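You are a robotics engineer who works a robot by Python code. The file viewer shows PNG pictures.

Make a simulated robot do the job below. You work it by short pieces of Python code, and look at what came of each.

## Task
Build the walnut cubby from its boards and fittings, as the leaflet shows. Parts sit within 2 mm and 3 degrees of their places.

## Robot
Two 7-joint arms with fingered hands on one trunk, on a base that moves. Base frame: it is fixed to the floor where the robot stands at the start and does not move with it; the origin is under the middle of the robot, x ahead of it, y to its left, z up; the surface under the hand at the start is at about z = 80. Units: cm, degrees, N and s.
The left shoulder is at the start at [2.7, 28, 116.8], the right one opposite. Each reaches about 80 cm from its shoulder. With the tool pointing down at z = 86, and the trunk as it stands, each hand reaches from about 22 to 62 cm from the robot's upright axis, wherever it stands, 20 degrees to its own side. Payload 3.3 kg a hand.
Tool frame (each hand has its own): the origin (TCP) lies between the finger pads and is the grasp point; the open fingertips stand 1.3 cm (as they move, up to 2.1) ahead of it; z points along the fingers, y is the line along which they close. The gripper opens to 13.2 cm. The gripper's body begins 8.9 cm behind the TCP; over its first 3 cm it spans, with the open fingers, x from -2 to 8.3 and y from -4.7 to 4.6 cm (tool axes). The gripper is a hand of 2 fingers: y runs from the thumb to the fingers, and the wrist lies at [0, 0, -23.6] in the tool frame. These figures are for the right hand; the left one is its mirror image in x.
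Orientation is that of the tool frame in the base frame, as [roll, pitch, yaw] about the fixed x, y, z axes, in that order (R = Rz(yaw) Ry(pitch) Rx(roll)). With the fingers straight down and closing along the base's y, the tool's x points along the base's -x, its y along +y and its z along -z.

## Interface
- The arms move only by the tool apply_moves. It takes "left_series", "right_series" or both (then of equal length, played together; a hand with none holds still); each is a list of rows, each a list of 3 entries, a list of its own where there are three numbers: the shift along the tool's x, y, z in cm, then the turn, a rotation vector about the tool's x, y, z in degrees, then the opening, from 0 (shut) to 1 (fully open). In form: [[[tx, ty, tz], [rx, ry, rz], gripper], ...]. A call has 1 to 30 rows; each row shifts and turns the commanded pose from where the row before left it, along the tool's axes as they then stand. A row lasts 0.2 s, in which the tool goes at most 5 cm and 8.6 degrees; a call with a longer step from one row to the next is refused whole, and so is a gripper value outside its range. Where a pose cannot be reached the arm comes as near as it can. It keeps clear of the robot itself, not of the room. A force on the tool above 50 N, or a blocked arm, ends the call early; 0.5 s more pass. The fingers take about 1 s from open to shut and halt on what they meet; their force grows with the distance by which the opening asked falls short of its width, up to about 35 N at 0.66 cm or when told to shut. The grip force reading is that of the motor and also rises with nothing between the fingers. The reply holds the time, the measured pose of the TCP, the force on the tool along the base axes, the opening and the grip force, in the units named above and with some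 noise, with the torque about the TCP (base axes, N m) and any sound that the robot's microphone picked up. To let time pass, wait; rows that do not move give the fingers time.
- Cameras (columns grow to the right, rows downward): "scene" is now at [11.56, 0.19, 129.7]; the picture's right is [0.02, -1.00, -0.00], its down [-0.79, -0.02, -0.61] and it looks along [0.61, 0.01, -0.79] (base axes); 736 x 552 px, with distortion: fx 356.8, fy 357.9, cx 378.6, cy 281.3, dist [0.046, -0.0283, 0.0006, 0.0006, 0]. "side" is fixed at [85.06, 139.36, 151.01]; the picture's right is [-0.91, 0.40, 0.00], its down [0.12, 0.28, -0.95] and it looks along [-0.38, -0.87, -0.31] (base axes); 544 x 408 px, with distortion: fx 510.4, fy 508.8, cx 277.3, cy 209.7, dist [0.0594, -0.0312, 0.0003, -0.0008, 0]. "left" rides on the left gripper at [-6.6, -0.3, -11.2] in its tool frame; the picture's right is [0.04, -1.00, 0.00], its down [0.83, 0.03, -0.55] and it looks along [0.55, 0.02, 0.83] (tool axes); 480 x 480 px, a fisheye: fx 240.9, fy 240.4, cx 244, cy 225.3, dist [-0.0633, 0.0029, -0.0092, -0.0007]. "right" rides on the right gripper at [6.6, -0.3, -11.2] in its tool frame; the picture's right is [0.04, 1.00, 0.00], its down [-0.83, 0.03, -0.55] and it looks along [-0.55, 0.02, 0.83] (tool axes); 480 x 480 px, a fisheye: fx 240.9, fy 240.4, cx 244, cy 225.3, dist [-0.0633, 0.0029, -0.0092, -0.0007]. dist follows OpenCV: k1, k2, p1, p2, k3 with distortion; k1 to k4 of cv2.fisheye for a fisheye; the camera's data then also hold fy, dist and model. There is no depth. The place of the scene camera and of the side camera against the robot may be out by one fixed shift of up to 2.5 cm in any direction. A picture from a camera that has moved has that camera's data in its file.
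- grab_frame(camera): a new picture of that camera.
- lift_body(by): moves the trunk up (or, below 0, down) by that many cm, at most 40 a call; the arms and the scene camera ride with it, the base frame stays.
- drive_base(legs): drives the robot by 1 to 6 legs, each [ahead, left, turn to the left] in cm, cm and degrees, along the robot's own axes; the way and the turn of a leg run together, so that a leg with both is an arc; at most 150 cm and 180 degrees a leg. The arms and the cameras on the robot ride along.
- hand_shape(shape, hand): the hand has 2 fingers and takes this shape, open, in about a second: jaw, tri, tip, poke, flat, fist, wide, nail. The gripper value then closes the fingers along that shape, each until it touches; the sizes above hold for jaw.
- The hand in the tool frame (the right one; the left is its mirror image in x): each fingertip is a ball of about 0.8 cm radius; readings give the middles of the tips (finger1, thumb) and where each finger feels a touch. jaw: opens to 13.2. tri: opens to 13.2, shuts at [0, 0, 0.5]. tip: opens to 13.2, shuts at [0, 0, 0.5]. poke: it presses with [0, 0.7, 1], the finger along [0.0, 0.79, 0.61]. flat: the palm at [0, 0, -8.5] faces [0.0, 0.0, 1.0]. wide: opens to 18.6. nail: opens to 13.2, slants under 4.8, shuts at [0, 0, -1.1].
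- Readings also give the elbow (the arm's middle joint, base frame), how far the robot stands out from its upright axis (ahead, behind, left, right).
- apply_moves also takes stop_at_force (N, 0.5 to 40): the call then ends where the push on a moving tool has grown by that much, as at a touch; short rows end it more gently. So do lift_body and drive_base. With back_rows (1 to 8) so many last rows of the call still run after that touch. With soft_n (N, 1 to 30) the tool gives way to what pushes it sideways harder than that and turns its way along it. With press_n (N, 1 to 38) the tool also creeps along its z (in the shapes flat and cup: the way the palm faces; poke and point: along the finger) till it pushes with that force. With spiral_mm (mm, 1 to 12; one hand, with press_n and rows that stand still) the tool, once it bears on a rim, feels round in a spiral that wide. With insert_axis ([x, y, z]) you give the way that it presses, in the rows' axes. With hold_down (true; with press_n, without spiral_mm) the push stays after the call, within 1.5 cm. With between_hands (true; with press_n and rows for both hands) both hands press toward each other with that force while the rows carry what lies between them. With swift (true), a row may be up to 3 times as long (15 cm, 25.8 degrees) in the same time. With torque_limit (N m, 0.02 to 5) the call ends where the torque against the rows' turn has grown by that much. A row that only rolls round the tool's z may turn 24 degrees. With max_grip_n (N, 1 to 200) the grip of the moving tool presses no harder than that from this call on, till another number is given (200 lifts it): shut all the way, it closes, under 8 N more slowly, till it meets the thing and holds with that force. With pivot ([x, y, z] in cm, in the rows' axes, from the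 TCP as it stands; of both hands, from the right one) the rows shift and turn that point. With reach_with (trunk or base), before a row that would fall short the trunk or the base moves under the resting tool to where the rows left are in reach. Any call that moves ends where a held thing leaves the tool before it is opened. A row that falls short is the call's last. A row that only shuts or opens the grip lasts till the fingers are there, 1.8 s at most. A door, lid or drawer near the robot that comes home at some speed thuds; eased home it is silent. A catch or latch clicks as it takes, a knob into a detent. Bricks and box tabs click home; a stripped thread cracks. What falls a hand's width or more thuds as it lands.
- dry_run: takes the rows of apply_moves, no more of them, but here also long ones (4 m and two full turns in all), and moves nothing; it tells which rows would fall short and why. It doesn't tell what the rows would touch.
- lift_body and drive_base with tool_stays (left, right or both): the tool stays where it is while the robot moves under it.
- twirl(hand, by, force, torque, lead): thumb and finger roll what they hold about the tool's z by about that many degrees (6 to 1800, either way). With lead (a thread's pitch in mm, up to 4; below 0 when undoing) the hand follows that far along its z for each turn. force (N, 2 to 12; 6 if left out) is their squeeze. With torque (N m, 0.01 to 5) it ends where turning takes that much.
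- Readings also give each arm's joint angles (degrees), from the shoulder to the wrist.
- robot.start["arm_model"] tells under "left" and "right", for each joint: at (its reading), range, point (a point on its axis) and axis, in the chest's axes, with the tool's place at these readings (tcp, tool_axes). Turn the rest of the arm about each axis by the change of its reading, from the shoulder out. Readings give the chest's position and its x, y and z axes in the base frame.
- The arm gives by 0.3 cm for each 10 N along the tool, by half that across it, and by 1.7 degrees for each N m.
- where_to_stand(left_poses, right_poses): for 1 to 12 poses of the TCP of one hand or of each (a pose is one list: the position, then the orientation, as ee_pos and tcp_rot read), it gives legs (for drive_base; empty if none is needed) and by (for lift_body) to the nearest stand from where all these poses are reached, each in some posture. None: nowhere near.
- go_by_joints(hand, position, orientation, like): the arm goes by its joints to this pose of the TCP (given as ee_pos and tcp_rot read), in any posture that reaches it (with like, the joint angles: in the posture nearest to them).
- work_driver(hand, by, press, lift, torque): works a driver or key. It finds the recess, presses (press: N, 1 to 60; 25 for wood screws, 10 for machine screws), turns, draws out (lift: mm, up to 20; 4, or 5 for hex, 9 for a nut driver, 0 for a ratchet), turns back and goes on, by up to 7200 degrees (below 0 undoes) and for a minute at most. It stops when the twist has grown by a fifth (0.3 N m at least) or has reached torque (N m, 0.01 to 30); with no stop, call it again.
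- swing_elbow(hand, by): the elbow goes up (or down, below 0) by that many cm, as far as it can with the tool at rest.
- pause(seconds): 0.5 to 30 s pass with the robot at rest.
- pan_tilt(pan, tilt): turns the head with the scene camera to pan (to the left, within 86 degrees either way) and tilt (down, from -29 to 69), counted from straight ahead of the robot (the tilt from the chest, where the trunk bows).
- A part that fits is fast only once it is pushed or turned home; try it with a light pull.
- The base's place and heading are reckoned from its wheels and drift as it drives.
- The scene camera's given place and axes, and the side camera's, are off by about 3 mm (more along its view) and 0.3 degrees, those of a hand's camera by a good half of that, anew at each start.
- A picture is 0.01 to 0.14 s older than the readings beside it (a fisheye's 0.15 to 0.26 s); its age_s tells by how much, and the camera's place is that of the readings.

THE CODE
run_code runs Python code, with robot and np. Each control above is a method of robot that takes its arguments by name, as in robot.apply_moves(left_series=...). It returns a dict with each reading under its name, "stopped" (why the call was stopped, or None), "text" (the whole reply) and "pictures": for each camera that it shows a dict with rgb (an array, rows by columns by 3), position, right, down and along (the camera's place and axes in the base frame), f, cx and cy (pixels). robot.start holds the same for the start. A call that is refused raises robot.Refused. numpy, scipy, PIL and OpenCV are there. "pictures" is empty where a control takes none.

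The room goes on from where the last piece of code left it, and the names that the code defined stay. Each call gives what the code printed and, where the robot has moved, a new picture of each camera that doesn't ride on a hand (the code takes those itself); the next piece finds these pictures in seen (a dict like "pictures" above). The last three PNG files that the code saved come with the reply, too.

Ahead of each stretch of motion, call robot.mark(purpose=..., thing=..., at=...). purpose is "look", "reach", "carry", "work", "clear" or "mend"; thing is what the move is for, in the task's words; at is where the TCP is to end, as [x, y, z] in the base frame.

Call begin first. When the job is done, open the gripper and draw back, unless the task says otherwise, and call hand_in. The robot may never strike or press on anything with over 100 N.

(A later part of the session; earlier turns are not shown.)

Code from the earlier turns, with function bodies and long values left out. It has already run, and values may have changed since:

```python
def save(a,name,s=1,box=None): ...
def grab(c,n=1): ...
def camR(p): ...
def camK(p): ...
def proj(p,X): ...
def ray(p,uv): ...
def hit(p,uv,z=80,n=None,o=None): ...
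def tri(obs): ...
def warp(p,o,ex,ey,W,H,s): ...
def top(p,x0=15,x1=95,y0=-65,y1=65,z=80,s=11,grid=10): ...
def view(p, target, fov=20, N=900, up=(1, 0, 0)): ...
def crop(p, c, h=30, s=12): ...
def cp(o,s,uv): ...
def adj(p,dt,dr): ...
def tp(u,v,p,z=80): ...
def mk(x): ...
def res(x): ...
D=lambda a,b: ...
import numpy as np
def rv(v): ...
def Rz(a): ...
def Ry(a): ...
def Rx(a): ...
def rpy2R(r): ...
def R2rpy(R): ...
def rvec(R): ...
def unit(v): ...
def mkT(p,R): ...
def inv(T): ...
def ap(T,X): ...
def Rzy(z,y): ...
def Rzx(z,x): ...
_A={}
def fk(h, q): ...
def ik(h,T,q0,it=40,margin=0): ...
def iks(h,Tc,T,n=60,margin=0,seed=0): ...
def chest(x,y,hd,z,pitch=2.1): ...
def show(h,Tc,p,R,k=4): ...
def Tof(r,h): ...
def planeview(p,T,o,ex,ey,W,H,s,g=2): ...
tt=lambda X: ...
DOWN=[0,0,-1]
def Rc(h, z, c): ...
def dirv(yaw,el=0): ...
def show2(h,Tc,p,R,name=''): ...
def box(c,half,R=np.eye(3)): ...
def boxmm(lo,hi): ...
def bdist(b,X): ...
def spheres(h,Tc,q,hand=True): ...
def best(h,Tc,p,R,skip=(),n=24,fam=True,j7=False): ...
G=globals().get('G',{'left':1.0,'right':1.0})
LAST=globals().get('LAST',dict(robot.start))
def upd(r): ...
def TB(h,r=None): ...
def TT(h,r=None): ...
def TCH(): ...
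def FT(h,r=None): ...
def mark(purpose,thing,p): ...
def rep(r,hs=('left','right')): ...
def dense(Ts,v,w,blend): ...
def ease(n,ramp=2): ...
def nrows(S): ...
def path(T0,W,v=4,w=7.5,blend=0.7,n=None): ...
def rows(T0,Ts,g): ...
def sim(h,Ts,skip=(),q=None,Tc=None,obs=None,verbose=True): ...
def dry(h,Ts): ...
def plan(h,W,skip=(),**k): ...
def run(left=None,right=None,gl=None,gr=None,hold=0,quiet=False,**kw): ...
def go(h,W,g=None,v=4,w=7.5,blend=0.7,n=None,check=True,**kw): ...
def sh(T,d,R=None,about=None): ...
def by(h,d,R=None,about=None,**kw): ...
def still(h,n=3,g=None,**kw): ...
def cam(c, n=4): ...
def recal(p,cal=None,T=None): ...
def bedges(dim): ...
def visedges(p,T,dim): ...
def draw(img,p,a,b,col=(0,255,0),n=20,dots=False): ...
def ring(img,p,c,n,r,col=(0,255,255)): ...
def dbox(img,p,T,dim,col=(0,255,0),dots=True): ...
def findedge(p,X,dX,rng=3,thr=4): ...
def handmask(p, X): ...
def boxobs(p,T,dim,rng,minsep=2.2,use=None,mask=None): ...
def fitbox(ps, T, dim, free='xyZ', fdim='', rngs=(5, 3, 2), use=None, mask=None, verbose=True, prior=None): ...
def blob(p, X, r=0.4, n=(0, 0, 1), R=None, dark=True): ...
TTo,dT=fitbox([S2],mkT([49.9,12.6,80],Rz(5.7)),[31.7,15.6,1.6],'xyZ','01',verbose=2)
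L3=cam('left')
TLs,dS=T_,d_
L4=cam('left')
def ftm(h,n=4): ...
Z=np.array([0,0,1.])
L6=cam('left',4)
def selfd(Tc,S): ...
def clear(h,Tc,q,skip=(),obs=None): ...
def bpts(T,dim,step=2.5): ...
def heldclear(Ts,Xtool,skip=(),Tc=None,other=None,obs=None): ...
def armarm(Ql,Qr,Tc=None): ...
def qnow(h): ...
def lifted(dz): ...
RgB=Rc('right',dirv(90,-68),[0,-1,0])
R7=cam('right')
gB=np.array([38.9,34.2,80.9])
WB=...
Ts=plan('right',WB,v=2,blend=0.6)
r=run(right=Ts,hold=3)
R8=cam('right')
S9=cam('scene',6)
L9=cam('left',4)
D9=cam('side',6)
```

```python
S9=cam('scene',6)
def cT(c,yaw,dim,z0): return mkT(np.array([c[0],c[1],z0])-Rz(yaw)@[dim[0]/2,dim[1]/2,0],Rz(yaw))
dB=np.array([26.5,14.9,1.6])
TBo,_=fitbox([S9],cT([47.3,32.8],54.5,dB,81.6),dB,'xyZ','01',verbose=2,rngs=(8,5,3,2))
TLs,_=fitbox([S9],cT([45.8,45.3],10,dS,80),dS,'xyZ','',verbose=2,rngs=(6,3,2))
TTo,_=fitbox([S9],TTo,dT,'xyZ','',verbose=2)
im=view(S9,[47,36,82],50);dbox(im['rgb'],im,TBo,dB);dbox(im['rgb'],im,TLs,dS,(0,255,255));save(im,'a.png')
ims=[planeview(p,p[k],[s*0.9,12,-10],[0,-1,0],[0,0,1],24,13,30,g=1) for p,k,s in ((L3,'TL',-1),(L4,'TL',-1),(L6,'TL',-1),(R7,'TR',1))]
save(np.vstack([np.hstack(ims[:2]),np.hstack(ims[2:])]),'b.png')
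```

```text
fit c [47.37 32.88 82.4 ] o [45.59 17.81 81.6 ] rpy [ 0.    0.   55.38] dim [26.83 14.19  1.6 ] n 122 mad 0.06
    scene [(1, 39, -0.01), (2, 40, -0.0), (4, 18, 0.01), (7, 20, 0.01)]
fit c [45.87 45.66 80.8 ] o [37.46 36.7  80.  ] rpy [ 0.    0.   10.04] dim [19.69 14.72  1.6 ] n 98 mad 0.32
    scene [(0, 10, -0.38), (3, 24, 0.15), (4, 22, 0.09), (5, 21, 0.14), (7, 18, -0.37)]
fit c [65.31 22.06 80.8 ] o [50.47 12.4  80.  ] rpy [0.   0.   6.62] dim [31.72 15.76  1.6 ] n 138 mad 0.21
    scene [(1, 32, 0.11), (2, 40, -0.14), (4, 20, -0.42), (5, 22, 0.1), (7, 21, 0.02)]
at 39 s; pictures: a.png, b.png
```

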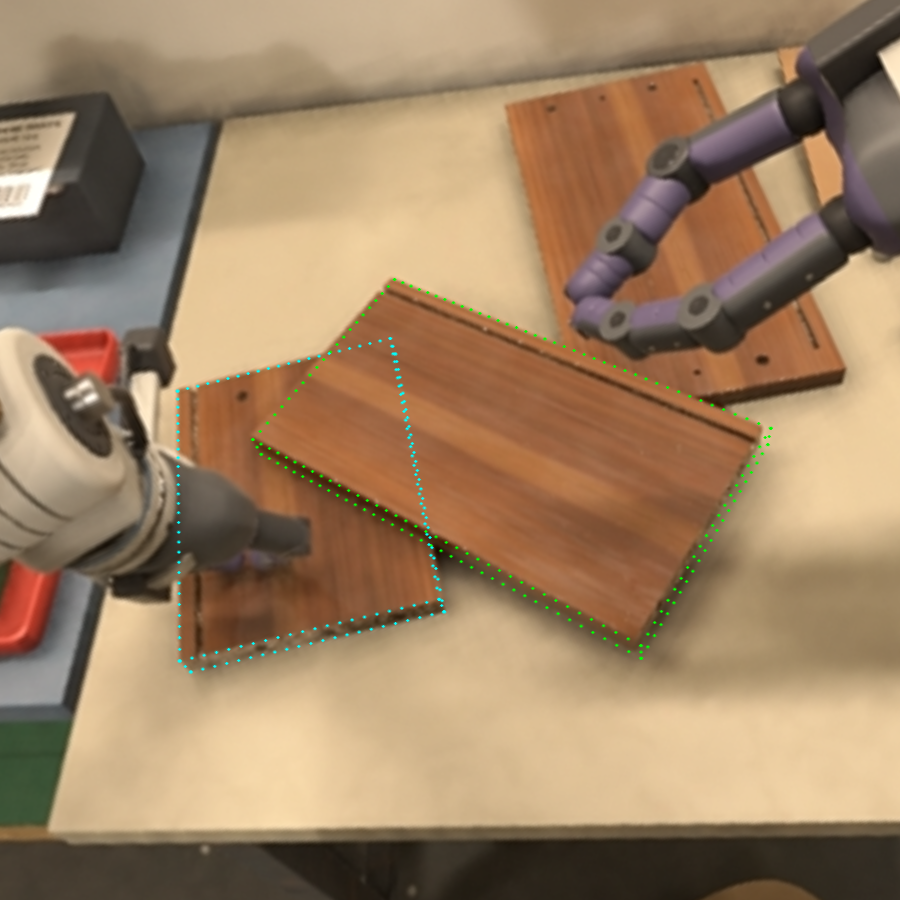

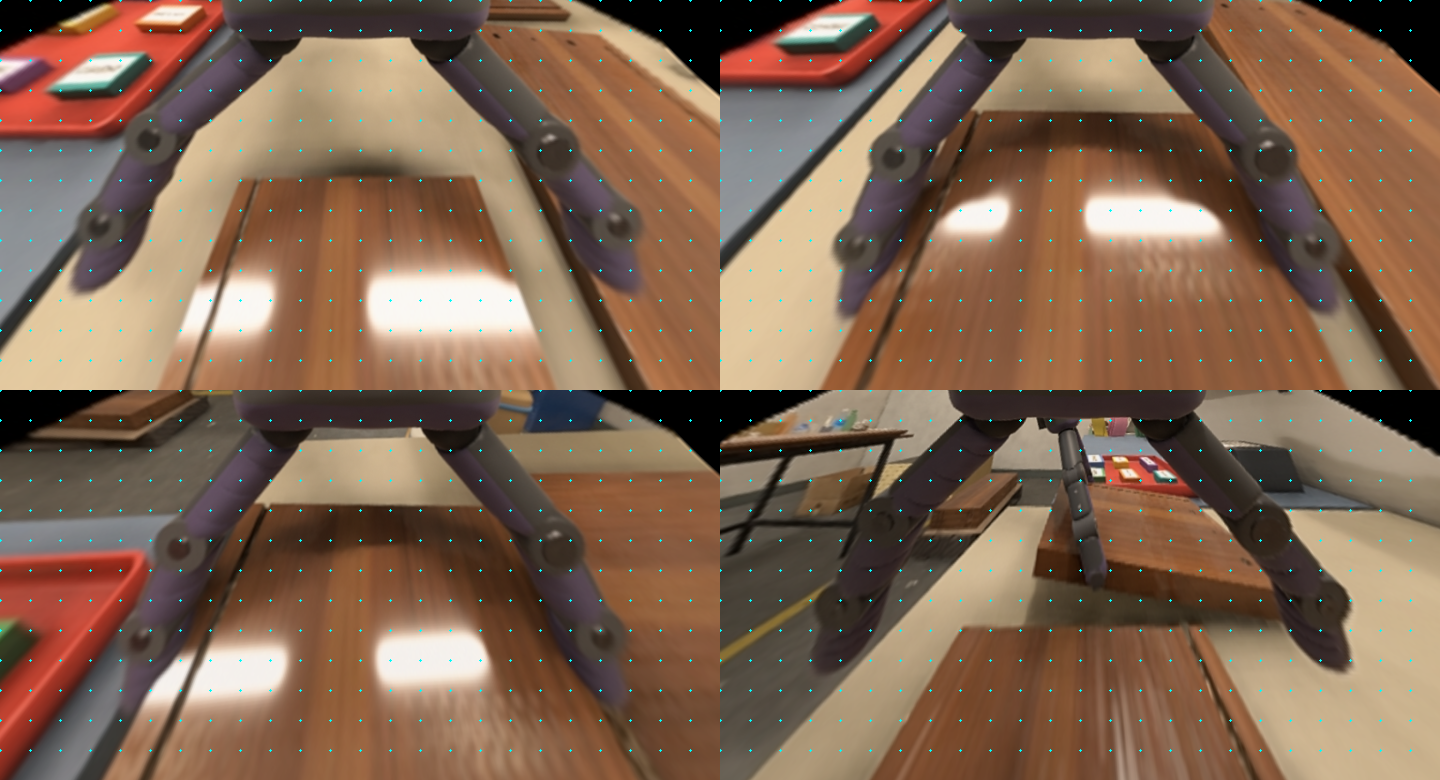

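```python
T_,d_=fitbox([L9],cT([47.2,33.0],55.2,dB,81.6),dB,'xyZ','',verbose=2,rngs=(8,5,3,2))
T_,d_=fitbox([S9],cT([47.2,33.0],55.2,dB,81.6),dB,'xyZ','01',verbose=2,rngs=(3,2),use=[1,3,5,7])
TBo=T_;cB=ap(T_,d_/2);yawB=R2rpy(T_[:3,:3])[2]
lf=dirv(yawB);bkB=dirv(yawB-90)
RgB=Rc('right',DOWN,-lf)
pre=mkT([cB[0],cB[1],87],RgB)
TsR=plan('right',[mkT([44,30,99],Rc('right',dirv(75,-70),-lf)),pre])
pin=np.array([cB[0],cB[1],88.6])+4.7*lf-2.4*bkB
RL=Rc('left',bkB,-lf)
TsL=plan('left',[sh(TT('left'),[0,1,7]),mkT(pin-13*bkB+[0,0,2],RL)])
Ql=sim('left',TsL,verbose=False)[0];Qr=sim('right',TsR,verbose=False)[0];armarm(Ql,Qr[-1]);print(Ql[::3].round())
sim('left',path(TsL[-1],[mkT(pin,RL)]),q=Ql[-1]);sim('right',path(pre,[sh(pre,[0,0,-4.5]),sh(pre,[0,0,2])]),q=Qr[-1]);
```

```text
fit c [47.18 33.15 82.4 ] o [45.78 18.01 81.6 ] rpy [ 0.    0.   55.36] dim [26.5 14.9  1.6] n 88 mad 0.11
    left [(2, 35, -0.07), (3, 39, 0.08), (7, 11, 0.01)]
fit c [47.67 32.67 82.4 ] o [45.58 17.81 81.6 ] rpy [ 0.    0.   55.38] dim [26.84 13.46  1.6 ] n 63 mad 0.07
    scene [(1, 39, -0.01), (7, 19, 0.01)]
sim right n 12 err 0.0@10 clear 6.4 leaf@0 margin 3 j4@0 qend [ 110.   -5. -127.   71.  -58.   29.   48.]
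  dry: every row is in reach
sim left n 21 err 7.4@20 clear 0.9 self@11 margin 1 j3@10 qend [  94.   -5. -146.  125.  -83. -114. -142.]
  dry: left hand would fall short: row 12, 13, 14, 15, 16, 17, 18, 19, 20, 21 (row 12: joint 3, 7 at its end (1 is at the shoulder); short by 0.2 cm and 8.0 degrees; another posture of the arm reaches the last pose; with reach_with the robot looks for a place from which the rows are in reach)
arm-arm 9.5@0
[[ 104.   10. -115.   99.  -57.  -10. -117.]
 [ 111.   13. -113.  110.  -60.  -15. -117.]
 [ 110.   12. -118.  122.  -58.  -39. -123.]
 [ 105.   15. -126.  129.  -42.  -64. -150.]
 [ 102.  -10. -146.  128.  -83.  -91.  -97.]
 [  92.   -2. -146.  123.  -83. -112. -120.]
 [  93.   -4. -146.  124.  -83. -114. -135.]]
sim left n 5 err 9.1@4 clear 2.1 self@0 margin 1 j3@0 qend [  86.  -20. -146.   99.  -83. -109. -135.]
sim right n 5 err 0.0@3 clear 12.5 self@4 margin 18 j2@1 qend [ 113.   -5. -126.   72.  -60.   31.   48.]
at 39 s; pictures: scene, side
```

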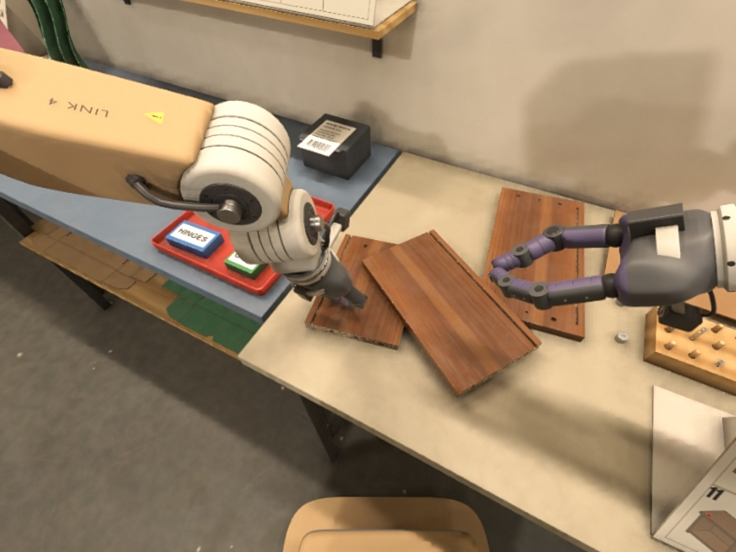

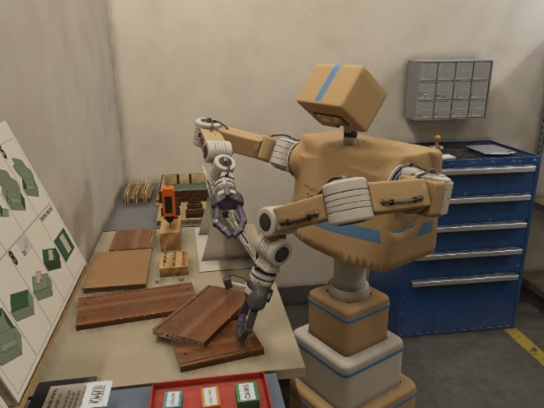

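```python
lib=r'''
def fkT(h,Tc,q):
    p,R,P,W=fk(h,q);return [Tc@mkT(a,b) for a,b in zip(p,R)]
def goalq(h,T,q0,Tc=None,skip=(),j7=None,wm=1.0):
    Tc=TCH() if Tc is None else Tc;A=_A[h];rs=np.random.RandomState(2)
    S=rs.uniform([-20,-10,-145,30,-80,-60,-170],[165,60,0,130,60,90,170],(60,7));S[:20]=np.clip(q0+rs.randn(20,7)*15,A['lo'],A['hi'])
    q,e,P=ik(h,inv(Tc)@T,S,40);ok=(e<0.1)&(q[:,2]<25)
    if j7 is not None: ok&=np.abs(q[:,6]-j7)<100
    q=q[ok];m=np.minimum(q-A['lo'],A['hi']-q).min(1);c,w=clear(h,Tc,q,skip)
    cost=np.linalg.norm((q-q0)*[1,1,1,1,.7,.7,.5],axis=1)-3*wm*np.minimum(m,20)-10*np.minimum(c,4);return q[cost.argmin()]
def jway(h,T0,T1,q0=None,Tc=None,bump=(0,0,0),k=8,straight=0.7,**kw):
    # waypoints whose turning follows a joint-space line
    Tc=TCH() if Tc is None else Tc;q0=qnow(h) if q0 is None else q0
    q0=ik(h,inv(Tc)@T0,q0,20)[0][0];q1=goalq(h,T1,q0,Tc,**kw);f=np.arange(1,k+1)/k
    W=fkT(h,Tc,q0+f[:,None]*(q1-q0))
    for T,s in zip(W,f): T[:3,3]=(1-straight)*T[:3,3]+straight*(T0[:3,3]*(1-s)+T1[:3,3]*s)+np.sin(np.pi*s)*np.asarray(bump)
    W[-1]=T1;return W
'''
open('lib6.py','w').write(lib);exec(lib)
cB=np.array([47.2,33.1,82.4]);pre=mkT([cB[0],cB[1],87],RgB)
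pin=np.array([cB[0],cB[1],88.6])+4.7*lf-2.4*bkB
T1=sh(TT('left'),[0,1,5])
Wl=[T1]+jway('left',T1,mkT(pin-11*bkB+[0,0,3],RL),bump=(0,2,3),j7=30)
print(np.array([T[:3,3] for T in Wl]).round(0).T)
TsL=plan('left',Wl)
Ql=sim('left',TsL,verbose=False)[0];armarm(Ql,Qr[-1]);print(Ql[::4].round())
sim('left',path(TsL[-1],[mkT(pin,RL)]),q=Ql[-1]);
```

```text
[[40. 40. 39. 39. 39. 39. 39. 39. 39.]
 [49. 48. 47. 46. 45. 45. 45. 44. 45.]
 [88. 89. 90. 91. 92. 92. 92. 92. 92.]]
sim left n 35 err 0.0@1 clear 6.5 table@34 margin 26 j5@1 qend [ 28.  45. -63. 109.   4.   8.  43.]
  dry: every row is in reach
arm-arm 9.7@0
[[ 103.   10. -115.   99.  -57.  -10. -117.]
 [ 104.   20. -108.  100.  -56.   -1. -105.]
 [  98.   29. -101.  100.  -51.    5.  -88.]
 [  90.   36.  -95.  100.  -46.   10.  -69.]
 [  81.   41.  -88.  100.  -40.   14.  -48.]
 [  70.   45.  -81.  102.  -32.   15.  -26.]
 [  58.   48.  -75.  104.  -22.   14.   -3.]
 [  45.   48.  -69.  106.  -11.   12.   18.]
 [  32.   46.  -65.  108.   -0.   10.   37.]]
sim left n 5 err 0.0@2 clear 3.1 table@4 margin 38 j4@0 qend [ 35.  23. -66.  86.   2.   9.  39.]
at 39 s; pictures: scene, side
```

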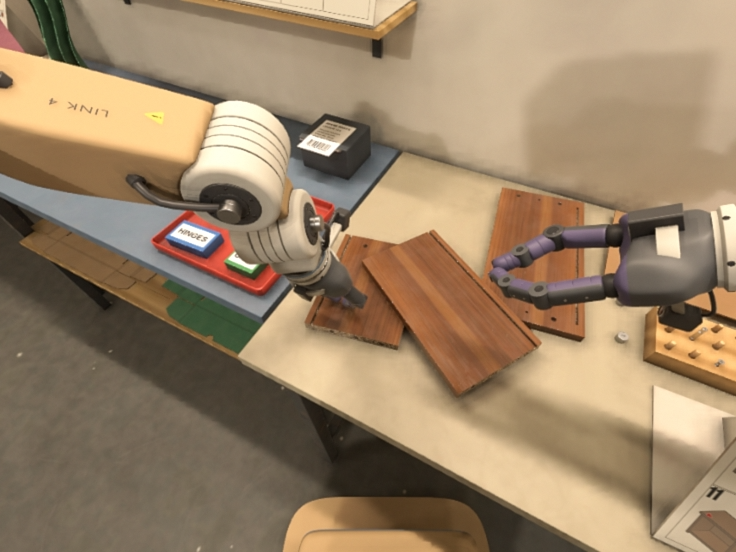

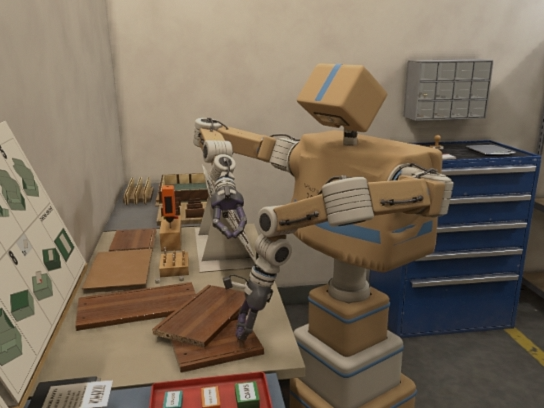

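```python
mark("mend","bottom board",[cB[0],cB[1],82.4])
TsL=path(TT('left'),Wl);n=len(TsL)
TsR=path(TT('right'),[mkT([44,30,99],Rc('right',dirv(75,-70),-lf)),pre],n=n)
r=run(left=TsL,right=TsR,gl=np.linspace(0.05,0.4,n),gr=np.minimum(np.linspace(0.1,1.5,n),0.9))
r=upd(robot.hand_shape(shape='jaw',hand='left'));G['left']=1.0
R10=cam('right');L10=cam('left');S10=cam('scene')
T_,d_=fitbox([R10],cT([47.2,33.1],55.36,dB,81.6),dB,'xyZ','01',verbose=2)
im=view(R10,[47,33,82],125,up=lf);dbox(im['rgb'],im,T_,d_);save(im,'a.png');save(L10,'b.png',1.6)
```

```text
t 48.7 stopped: None chest z 116.88 {"left joints allow a turn about the tool's z of": [220.0, -140.0], "right joints allow a turn about the tool's z of": [140.0, -230.0]}
  left p [38.68 44.78 91.57] z [0.824, -0.566, 0.007] y [-0.006, 0.004, 1.0] F [ 0.3 -0.2  0.5] M [ 0.04 -0.   -0.03] open 7.44 gf 0.1 tips [[-0.03, 4.53, 0.5], [-0.03, -4.47, 0.51]] q [28, 45, -64, 110, 4, 8, 43]
  right p [47.31 33.05 87.04] z [0.002, -0.006, -1.0] y [-0.821, 0.571, -0.005] F [0.8 0.4 0.2] M [0.02 0.02 0.01] open 16.57 gf 0.0 tips [[-0.05, 9.22, -0.59], [0.0, -9.27, -0.71]] q [111, -5, -126, 73, -59, 29, 50]
fit c [47.02 32.97 82.4 ] o [45.67 17.92 81.6 ] rpy [ 0.    0.   55.49] dim [26.34 14.83  1.6 ] n 110 mad 0.23
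    right [(1, 39, -0.0), (3, 39, -0.05), (5, 6, 0.01), (7, 21, 0.0)]
at 50 s; pictures: scene, side, a.png, b.png
```

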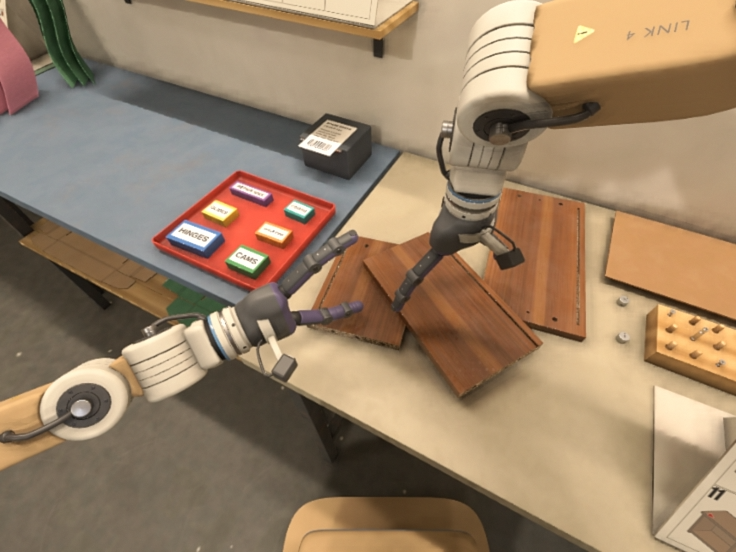

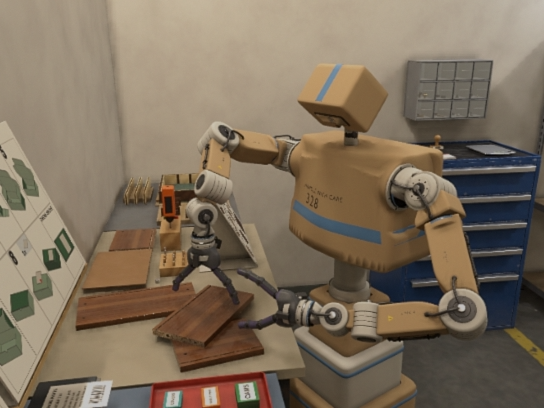

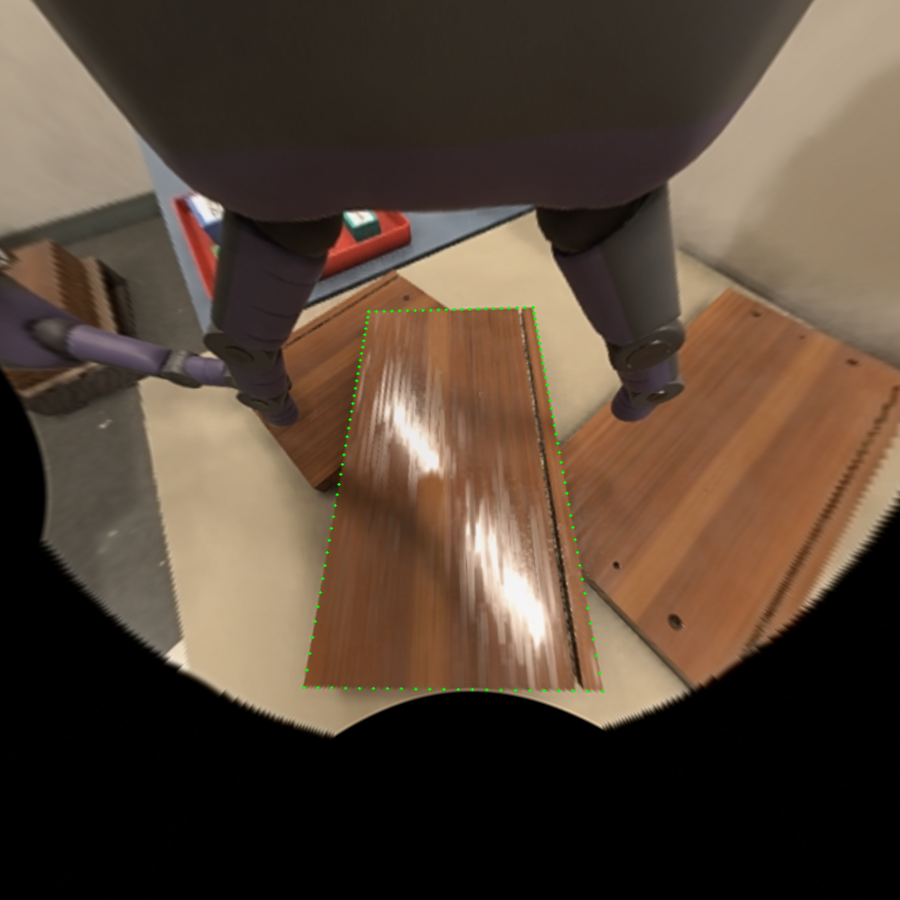

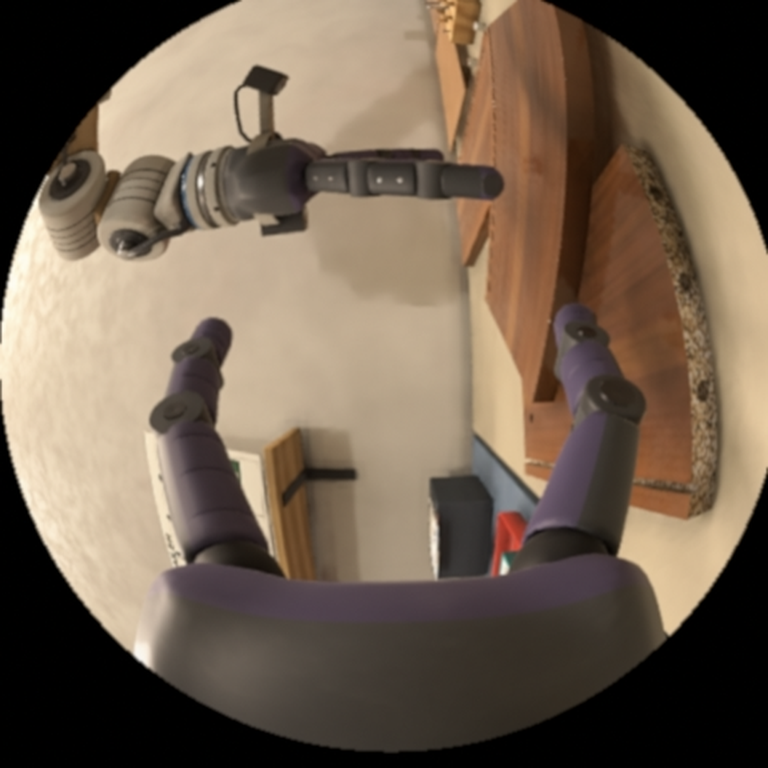

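```python
RgB=Rc('right',DOWN,-dirv(55.45))
r=go('right',mkT([47.15,33.13,82.4],RgB),g=0.88,v=1.5,check=False,stop_at_force=4)
if not r['stopped']:
    r=still('right',1,g=0,quiet=True);r=still('right',3)
    r=by('right',[0,0,1.0],n=5,hold=4,check=False)
    R11=cam('right');L11=cam('left')
    z0=81.6+TT('right')[2,3]-82.5
    T_,d_=fitbox([R11],cT([47.05,33.0],55.45,dB,z0),dB,'xyzXYZ','',verbose=2,rngs=(8,5,3,2))
    save(view(L11,[42,38,83],90,up=Z),'a.png')
```

```text
t 51.8 stopped: None chest z 116.88 {"right joints allow a turn about the tool's z of": [140.0, -230.0]}
  right p [47.14 33.08 82.36] z [0.005, 0.005, -1.0] y [-0.827, 0.562, -0.002] F [-0.5 -0.9 -0.9] M [-0.02 -0.02  0.  ] open 16.52 gf 0.1 tips [[-0.08, 9.13, -0.49], [-0.01, -8.96, -0.57]] q [105, -5, -128, 71, -56, 24, 49]
t 54.0 stopped: None chest z 116.88 {'left_mean force': [-0.13, 0.13, 0.19], 'right_mean force': [-0.94, 0.03, 4.23], 'right_touch': [[-0.06, 7.55, -0.59], [0.04, -7.54, -0.56]], "right joints allow a turn about the tool's z of": [140.0, -230.0]}
  right p [47.17 33.03 82.52] z [0.006, 0.002, -1.0] y [-0.825, 0.565, -0.003] F [-1.4 -0.5  4.1] M [-0.04 -0.06 -0.01] open 14.33 gf 34.8 tips [[0.01, 8.08, 0.12], [-0.01, -8.06, 0.03]] q [105, -6, -128, 71, -56, 24, 49]
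t 55.9 stopped: None chest z 116.87 {'left_mean force': [-0.17, -0.26, -0.01], 'right_mean force': [-0.09, -0.32, -4.07], 'right_touch': [[0.05, 7.54, -0.44], [-0.01, -7.47, -0.69]], "right joints allow a turn about the tool's z of": [140.0, -230.0]}
  right p [47.15 33.08 83.38] z [0.005, 0.005, -1.0] y [-0.826, 0.564, -0.002] F [-0.5  0.5 -4.2] M [-0.01  0.04  0.02] open 14.24 gf 34.9 tips [[0.01, 8.08, 0.12], [-0.01, -8.06, 0.03]] q [106, -5, -127, 72, -56, 24, 49]
fit c [46.98 32.95 83.17] o [45.61 17.81 82.48] rpy [ 0.11  0.56 55.47] dim [26.5 14.9  1.6] n 92 mad 0.11
    right [(1, 33, 0.01), (3, 31, -0.02), (7, 22, 0.01)]
at 56 s; pictures: scene, side, a.png
```

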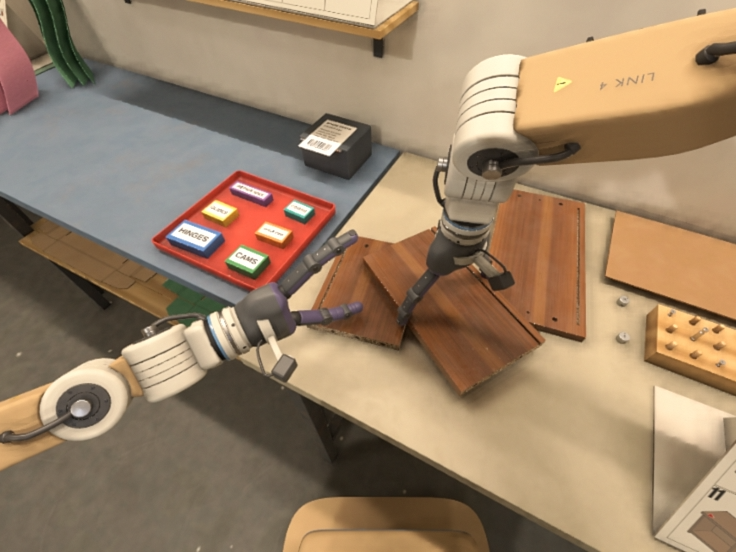

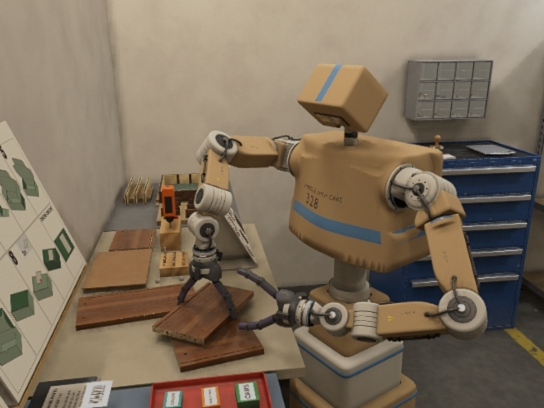

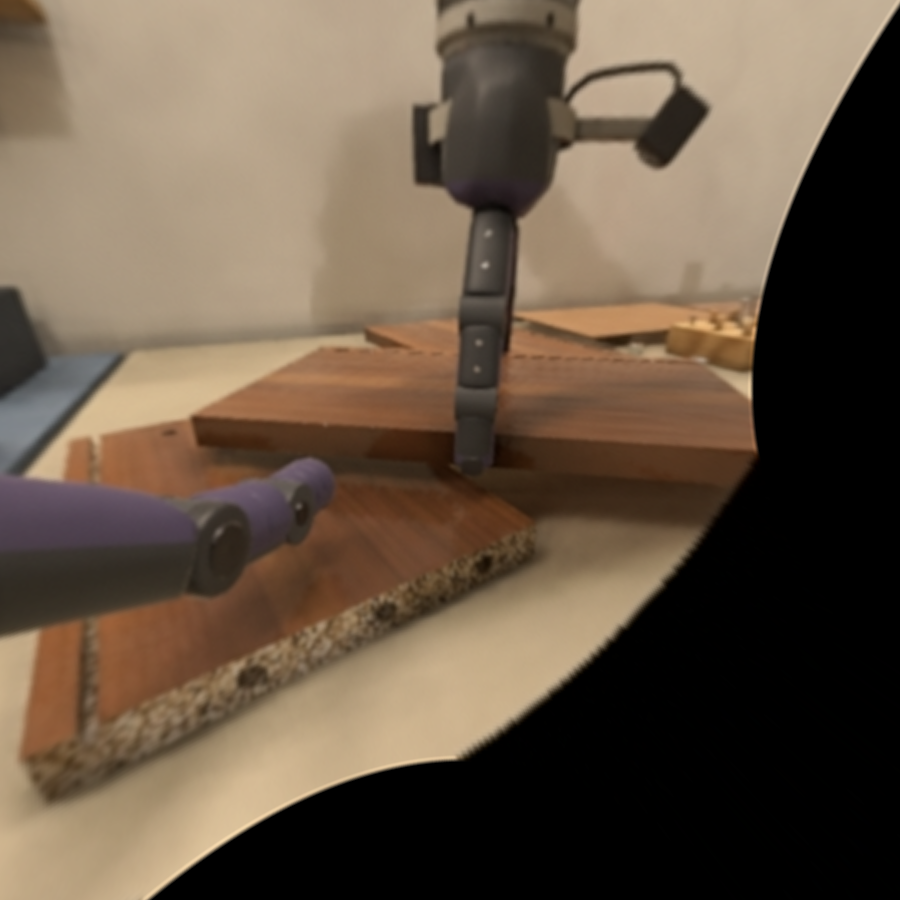

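```python
lf=dirv(55.45);bkB=dirv(55.45-90);RL=Rc('left',bkB,-lf)
pin=np.array([47.15,33.1,88.7])+4.7*lf-2.5*bkB
mark("reach","bottom board",pin)
TsR=path(TT('right'),[sh(TT('right'),[0,0,5.4])],n=8)
TsL=path(TT('left'),[mkT(pin-9*bkB,RL)],n=8)
r=run(left=TsL,right=TsR,gl=0.36,hold=2)
R12=cam('right');L12=cam('left')
T_,d_=fitbox([R12],cT([47.0,32.95],55.45,dB,87.8),dB,'xyzXYZ','',verbose=2,rngs=(8,5,3,2))
print(ap(inv(TT('left')),ap(T_,[[13.25+4.7,14.9,0.8],[13.25+4.7,9.9,0.8]])))
save(L12,'a.png',1.6)
```

```text
t 58.0 stopped: None chest z 116.88 {'left_mean force': [-0.09, 0.21, -0.06], 'right_mean force': [0.03, 0.1, -4.25], 'right_touch': [[0.03, 7.37, -0.48], [0.01, -7.63, -0.54]], "left joints allow a turn about the tool's z of": [230.0, -160.0], "right joints allow a turn about the tool's z of": [130.0, -240.0]}
  left p [40.42 43.42 88.64] z [0.824, -0.566, 0.0] y [0.001, 0.001, 1.0] F [0.1 0.  0. ] M [ 0.   -0.01  0.  ] open 4.69 gf 0.1 tips [[-0.05, 3.08, 0.54], [0.03, -3.23, 0.52]] q [28, 39, -65, 102, 4, 10, 40]
  right p [47.25 33.06 88.78] z [-0.001, 0.001, -1.0] y [-0.827, 0.562, 0.002] F [ 0.2 -1.4 -4. ] M [0.01 0.   0.  ] open 14.24 gf 35.2 tips [[0.01, 8.08, 0.12], [0.01, -8.12, 0.06]] q [113, -4, -124, 73, -61, 30, 48]
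fit c [47.15 33.1  88.53] o [45.79 17.95 87.95] rpy [ 0.38  1.13 55.55] dim [26.5 14.9  1.6] n 95 mad 0.12
    right [(1, 33, 0.01), (3, 35, 0.02), (7, 21, 0.02)]
[[ 0.   -0.15  3.93]
 [ 0.01 -0.18  8.93]]
at 58 s; pictures: scene, side, a.png
```

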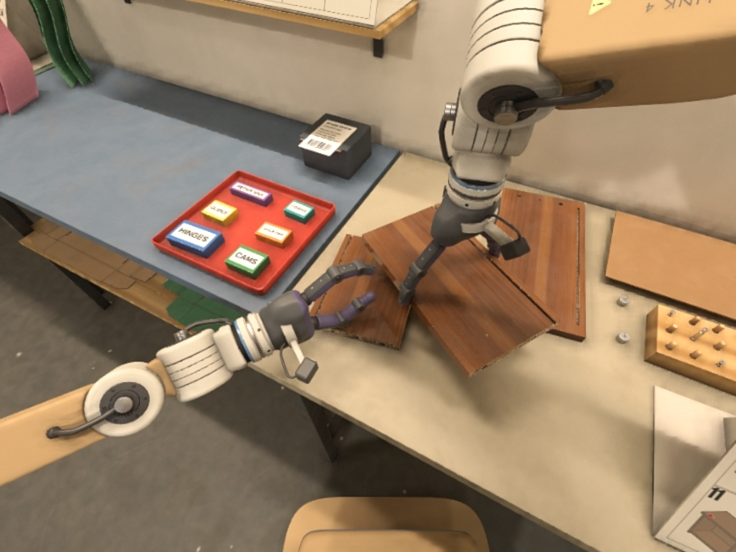

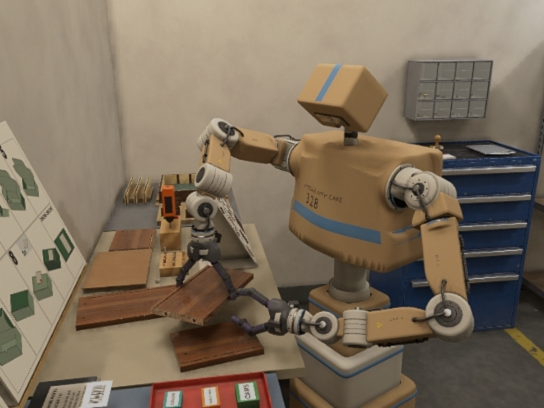

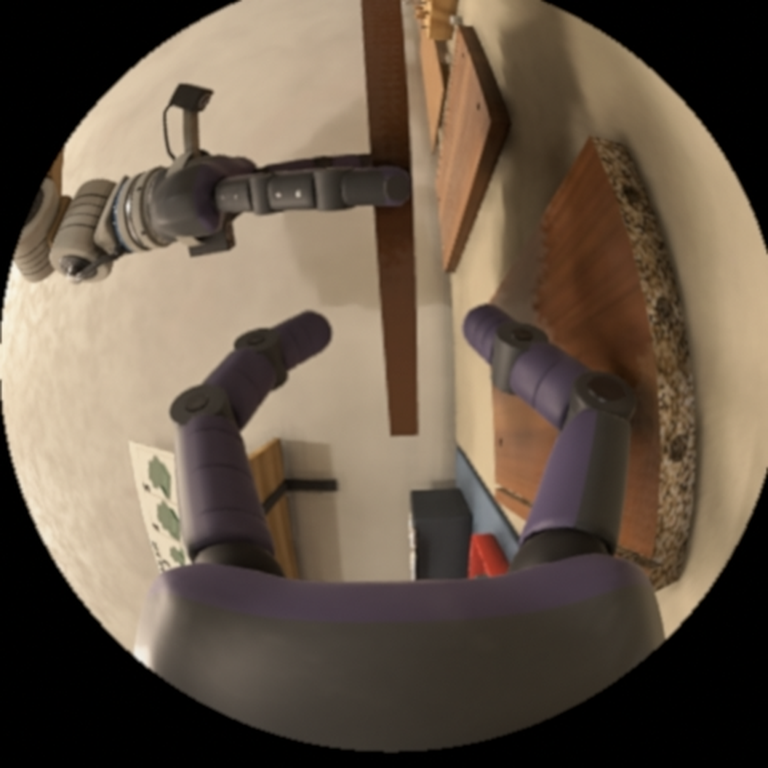

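```python
save(planeview(L12,L12['TL'],[-0.9,12,-10],[0,-1,0],[0,0,1],24,13,36,g=1),'a.png')
T0=TT('left');Rn=rv(bkB*0)@T0[:3,:3]
Tg=mkT(T0[:3,3]+11.6*bkB+[0,0,-0.12],RL)
r=go('left',Tg,g=0.3,v=2.2,check=False,stop_at_force=3)
if not r['stopped']:
    r=by('left',1.6*bkB,n=12,stop_at_force=2.5,check=False)
rep(r,'right')
L13=cam('left');R13=cam('right');save(R13,'b.png',1.6)
```

```text
t 63.1 stopped: None chest z 116.89 {'right_touch': [[0.01, 7.44, -0.4], [0.03, -7.59, -0.6]], "left joints allow a turn about the tool's z of": [260.0, -170.0]}
  left p [49.97 36.83 88.45] z [0.824, -0.566, 0.0] y [-0.0, 0.0, 1.0] F [ 0.5 -0.2  0.5] M [ 0.05 -0.01  0.01] open 4.02 gf 0.0 tips [[-0.01, 2.67, 0.49], [0.04, -2.83, 0.52]] q [36, 18, -66, 82, 1, 8, 38]
t 66.0 stopped: None chest z 116.89 {'right_touch': [[0.0, 7.4, -0.53], [-0.06, -7.58, -0.64]], "left joints allow a turn about the tool's z of": [260.0, -170.0]}
  left p [51.36 35.83 88.54] z [0.824, -0.566, 0.0] y [-0.0, 0.0, 1.0] F [-1.4  1.6  0.1] M [-0.03 -0.03 -0.03] open 4.02 gf 0.0 tips [[-0.01, 2.67, 0.49], [0.04, -2.83, 0.52]] q [37, 15, -66, 78, 0, 8, 38]
t 66.0 stopped: None chest z 116.89 {'right_touch': [[0.0, 7.4, -0.53], [-0.06, -7.58, -0.64]], "left joints allow a turn about the tool's z of": [260.0, -170.0]}
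  right p [47.26 33.03 88.87] z [-0.001, 0.001, -1.0] y [-0.824, 0.566, 0.002] F [ 1.9 -2.2 -3.8] M [ 0.03 -0.03 -0.07] open 13.83 gf 34.4 tips [[0.0, 7.91, 0.13], [0.01, -8.12, 0.06]] q [113, -4, -124, 73, -61, 30, 48]
at 66 s; pictures: scene, side, a.png, b.png
```

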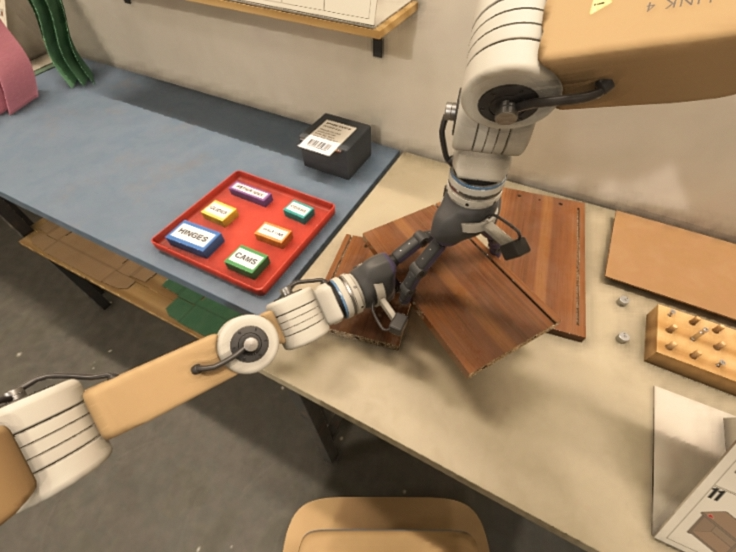

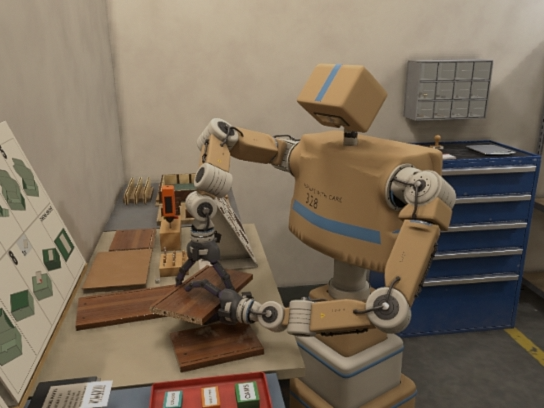

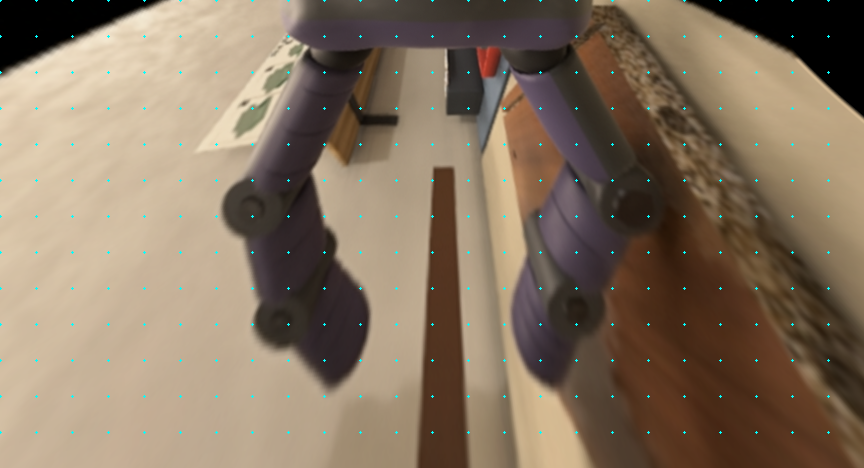

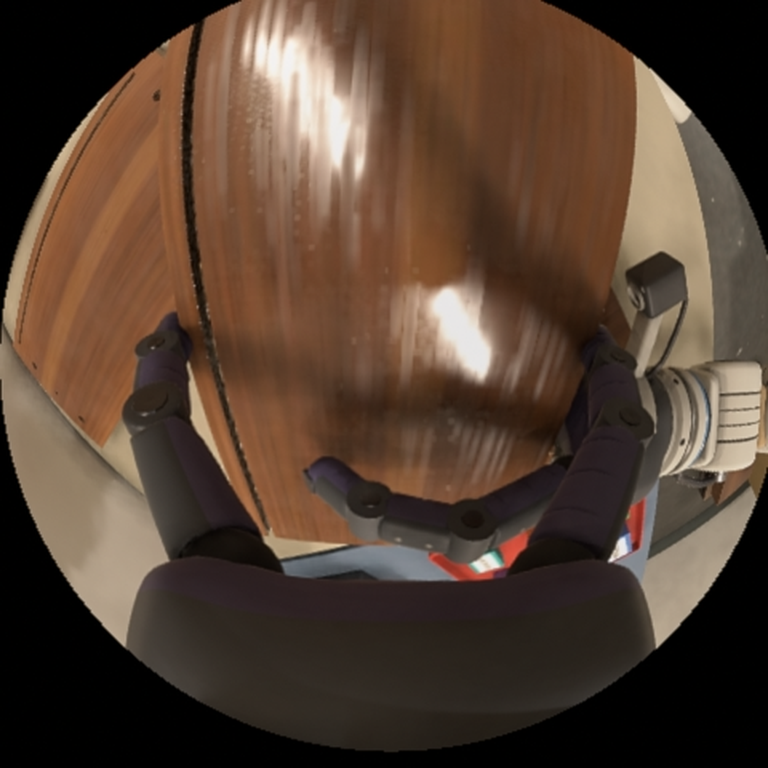

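```python
S13=cam('scene')
T2,d_=fitbox([R13],T_,dB,'xyzXYZ','',verbose=2,rngs=(14,8,5,3,2))
print(ap(inv(TT('left')),ap(T2,[[0,14.9,0.8],[13.25+4.7,14.9,0.8],[26.5,14.9,0.8],[13.25+4.7,0,0.8]])))
im=view(R13,[47,33,88],125,up=lf);dbox(im['rgb'],im,T2,d_);save(im,'a.png')
im=view(S13,[47,33,88],45);dbox(im['rgb'],im,T2,d_);save(im,'b.png');save(L13,'c.png',1.4)
```

```text
fit c [46.48 32.95 88.63] o [45.05 17.8  89.05] rpy [-8.65  0.42 55.16] dim [26.5 14.9  1.6] n 75 mad 0.17
    right [(1, 29, -0.0), (3, 29, 0.01), (7, 11, -0.03)]
[[-18.35  -0.94  -9.84]
 [ -0.4   -1.07  -9.73]
 [  8.15  -1.13  -9.68]
 [ -0.47   1.17   5.  ]]
at 66 s; pictures: a.png, b.png, c.png
```

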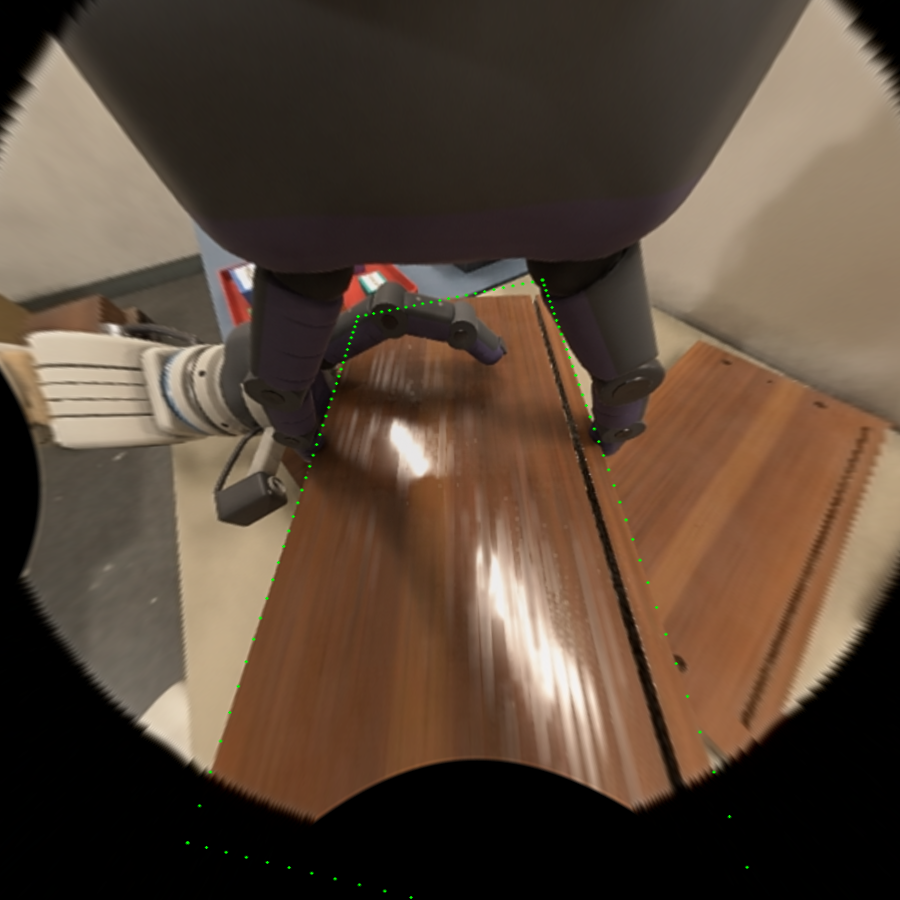

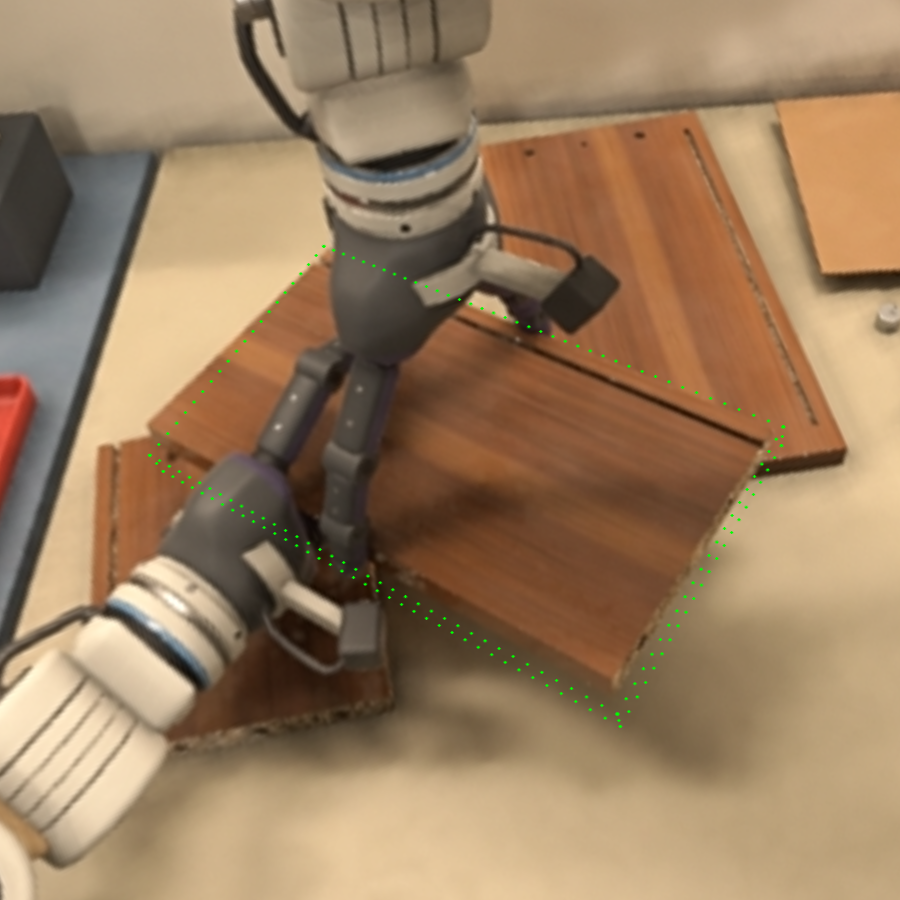

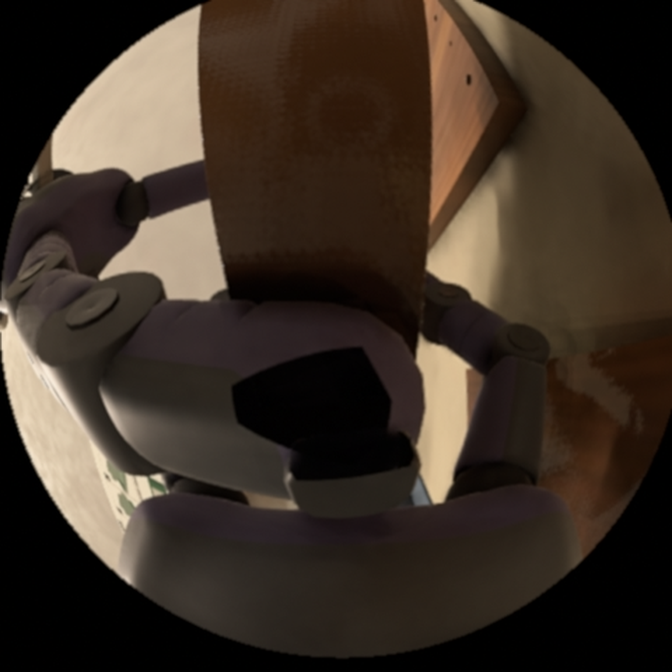

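```python
for p in (R12,R13):
    T2,d_=fitbox([p],T_,dB,'xyZ','',verbose=2,rngs=(8,5,3,2),use=[1,3,7] if p is R12 else [1,3])
    print(ap(inv(TT('left')),ap(T2,[[0,14.9,0.8],[13.25+4.7,14.9,0.8],[26.5,14.9,0.8]])))
T3,d_=fitbox([S13],sh(T_,[0.3,-0.1,0]),dB,'xyZ','',verbose=2,rngs=(4,3,2),use=[1,3,5,7])
print(ap(inv(TT('left')),ap(T3,[[0,14.9,0.8],[13.25+4.7,14.9,0.8],[26.5,14.9,0.8]])))
```

```text
fit c [47.15 33.1  88.53] o [45.79 17.95 87.95] rpy [ 0.38  1.13 55.55] dim [26.5 14.9  1.6] n 92 mad 0.11
    right [(1, 33, 0.0), (3, 35, 0.03), (7, 21, 0.02)]
[[-17.88   0.3   -9.36]
 [  0.06  -0.05  -9.38]
 [  8.61  -0.22  -9.39]]
fit c [45.84 30.83 88.53] o [44.44 15.68 87.95] rpy [ 0.38  1.13 55.41] dim [26.5 14.9  1.6] n 61 mad 0.34
    right [(1, 30, -0.45), (3, 28, 0.05)]
[[-20.48   0.3   -9.19]
 [ -2.54  -0.05  -9.16]
 [  6.01  -0.22  -9.14]]
fit c [47.52 33.25 88.53] o [45.96 18.12 87.95] rpy [ 0.38  1.13 54.82] dim [26.5 14.9  1.6] n 77 mad 0.20
    scene [(1, 28, 0.14), (3, 24, -0.08), (7, 22, 0.03)]
[[-17.46   0.3   -9.31]
 [  0.49  -0.05  -9.1 ]
 [  9.03  -0.22  -8.99]]
at 66 s; pictures: none, as the robot has not moved
```

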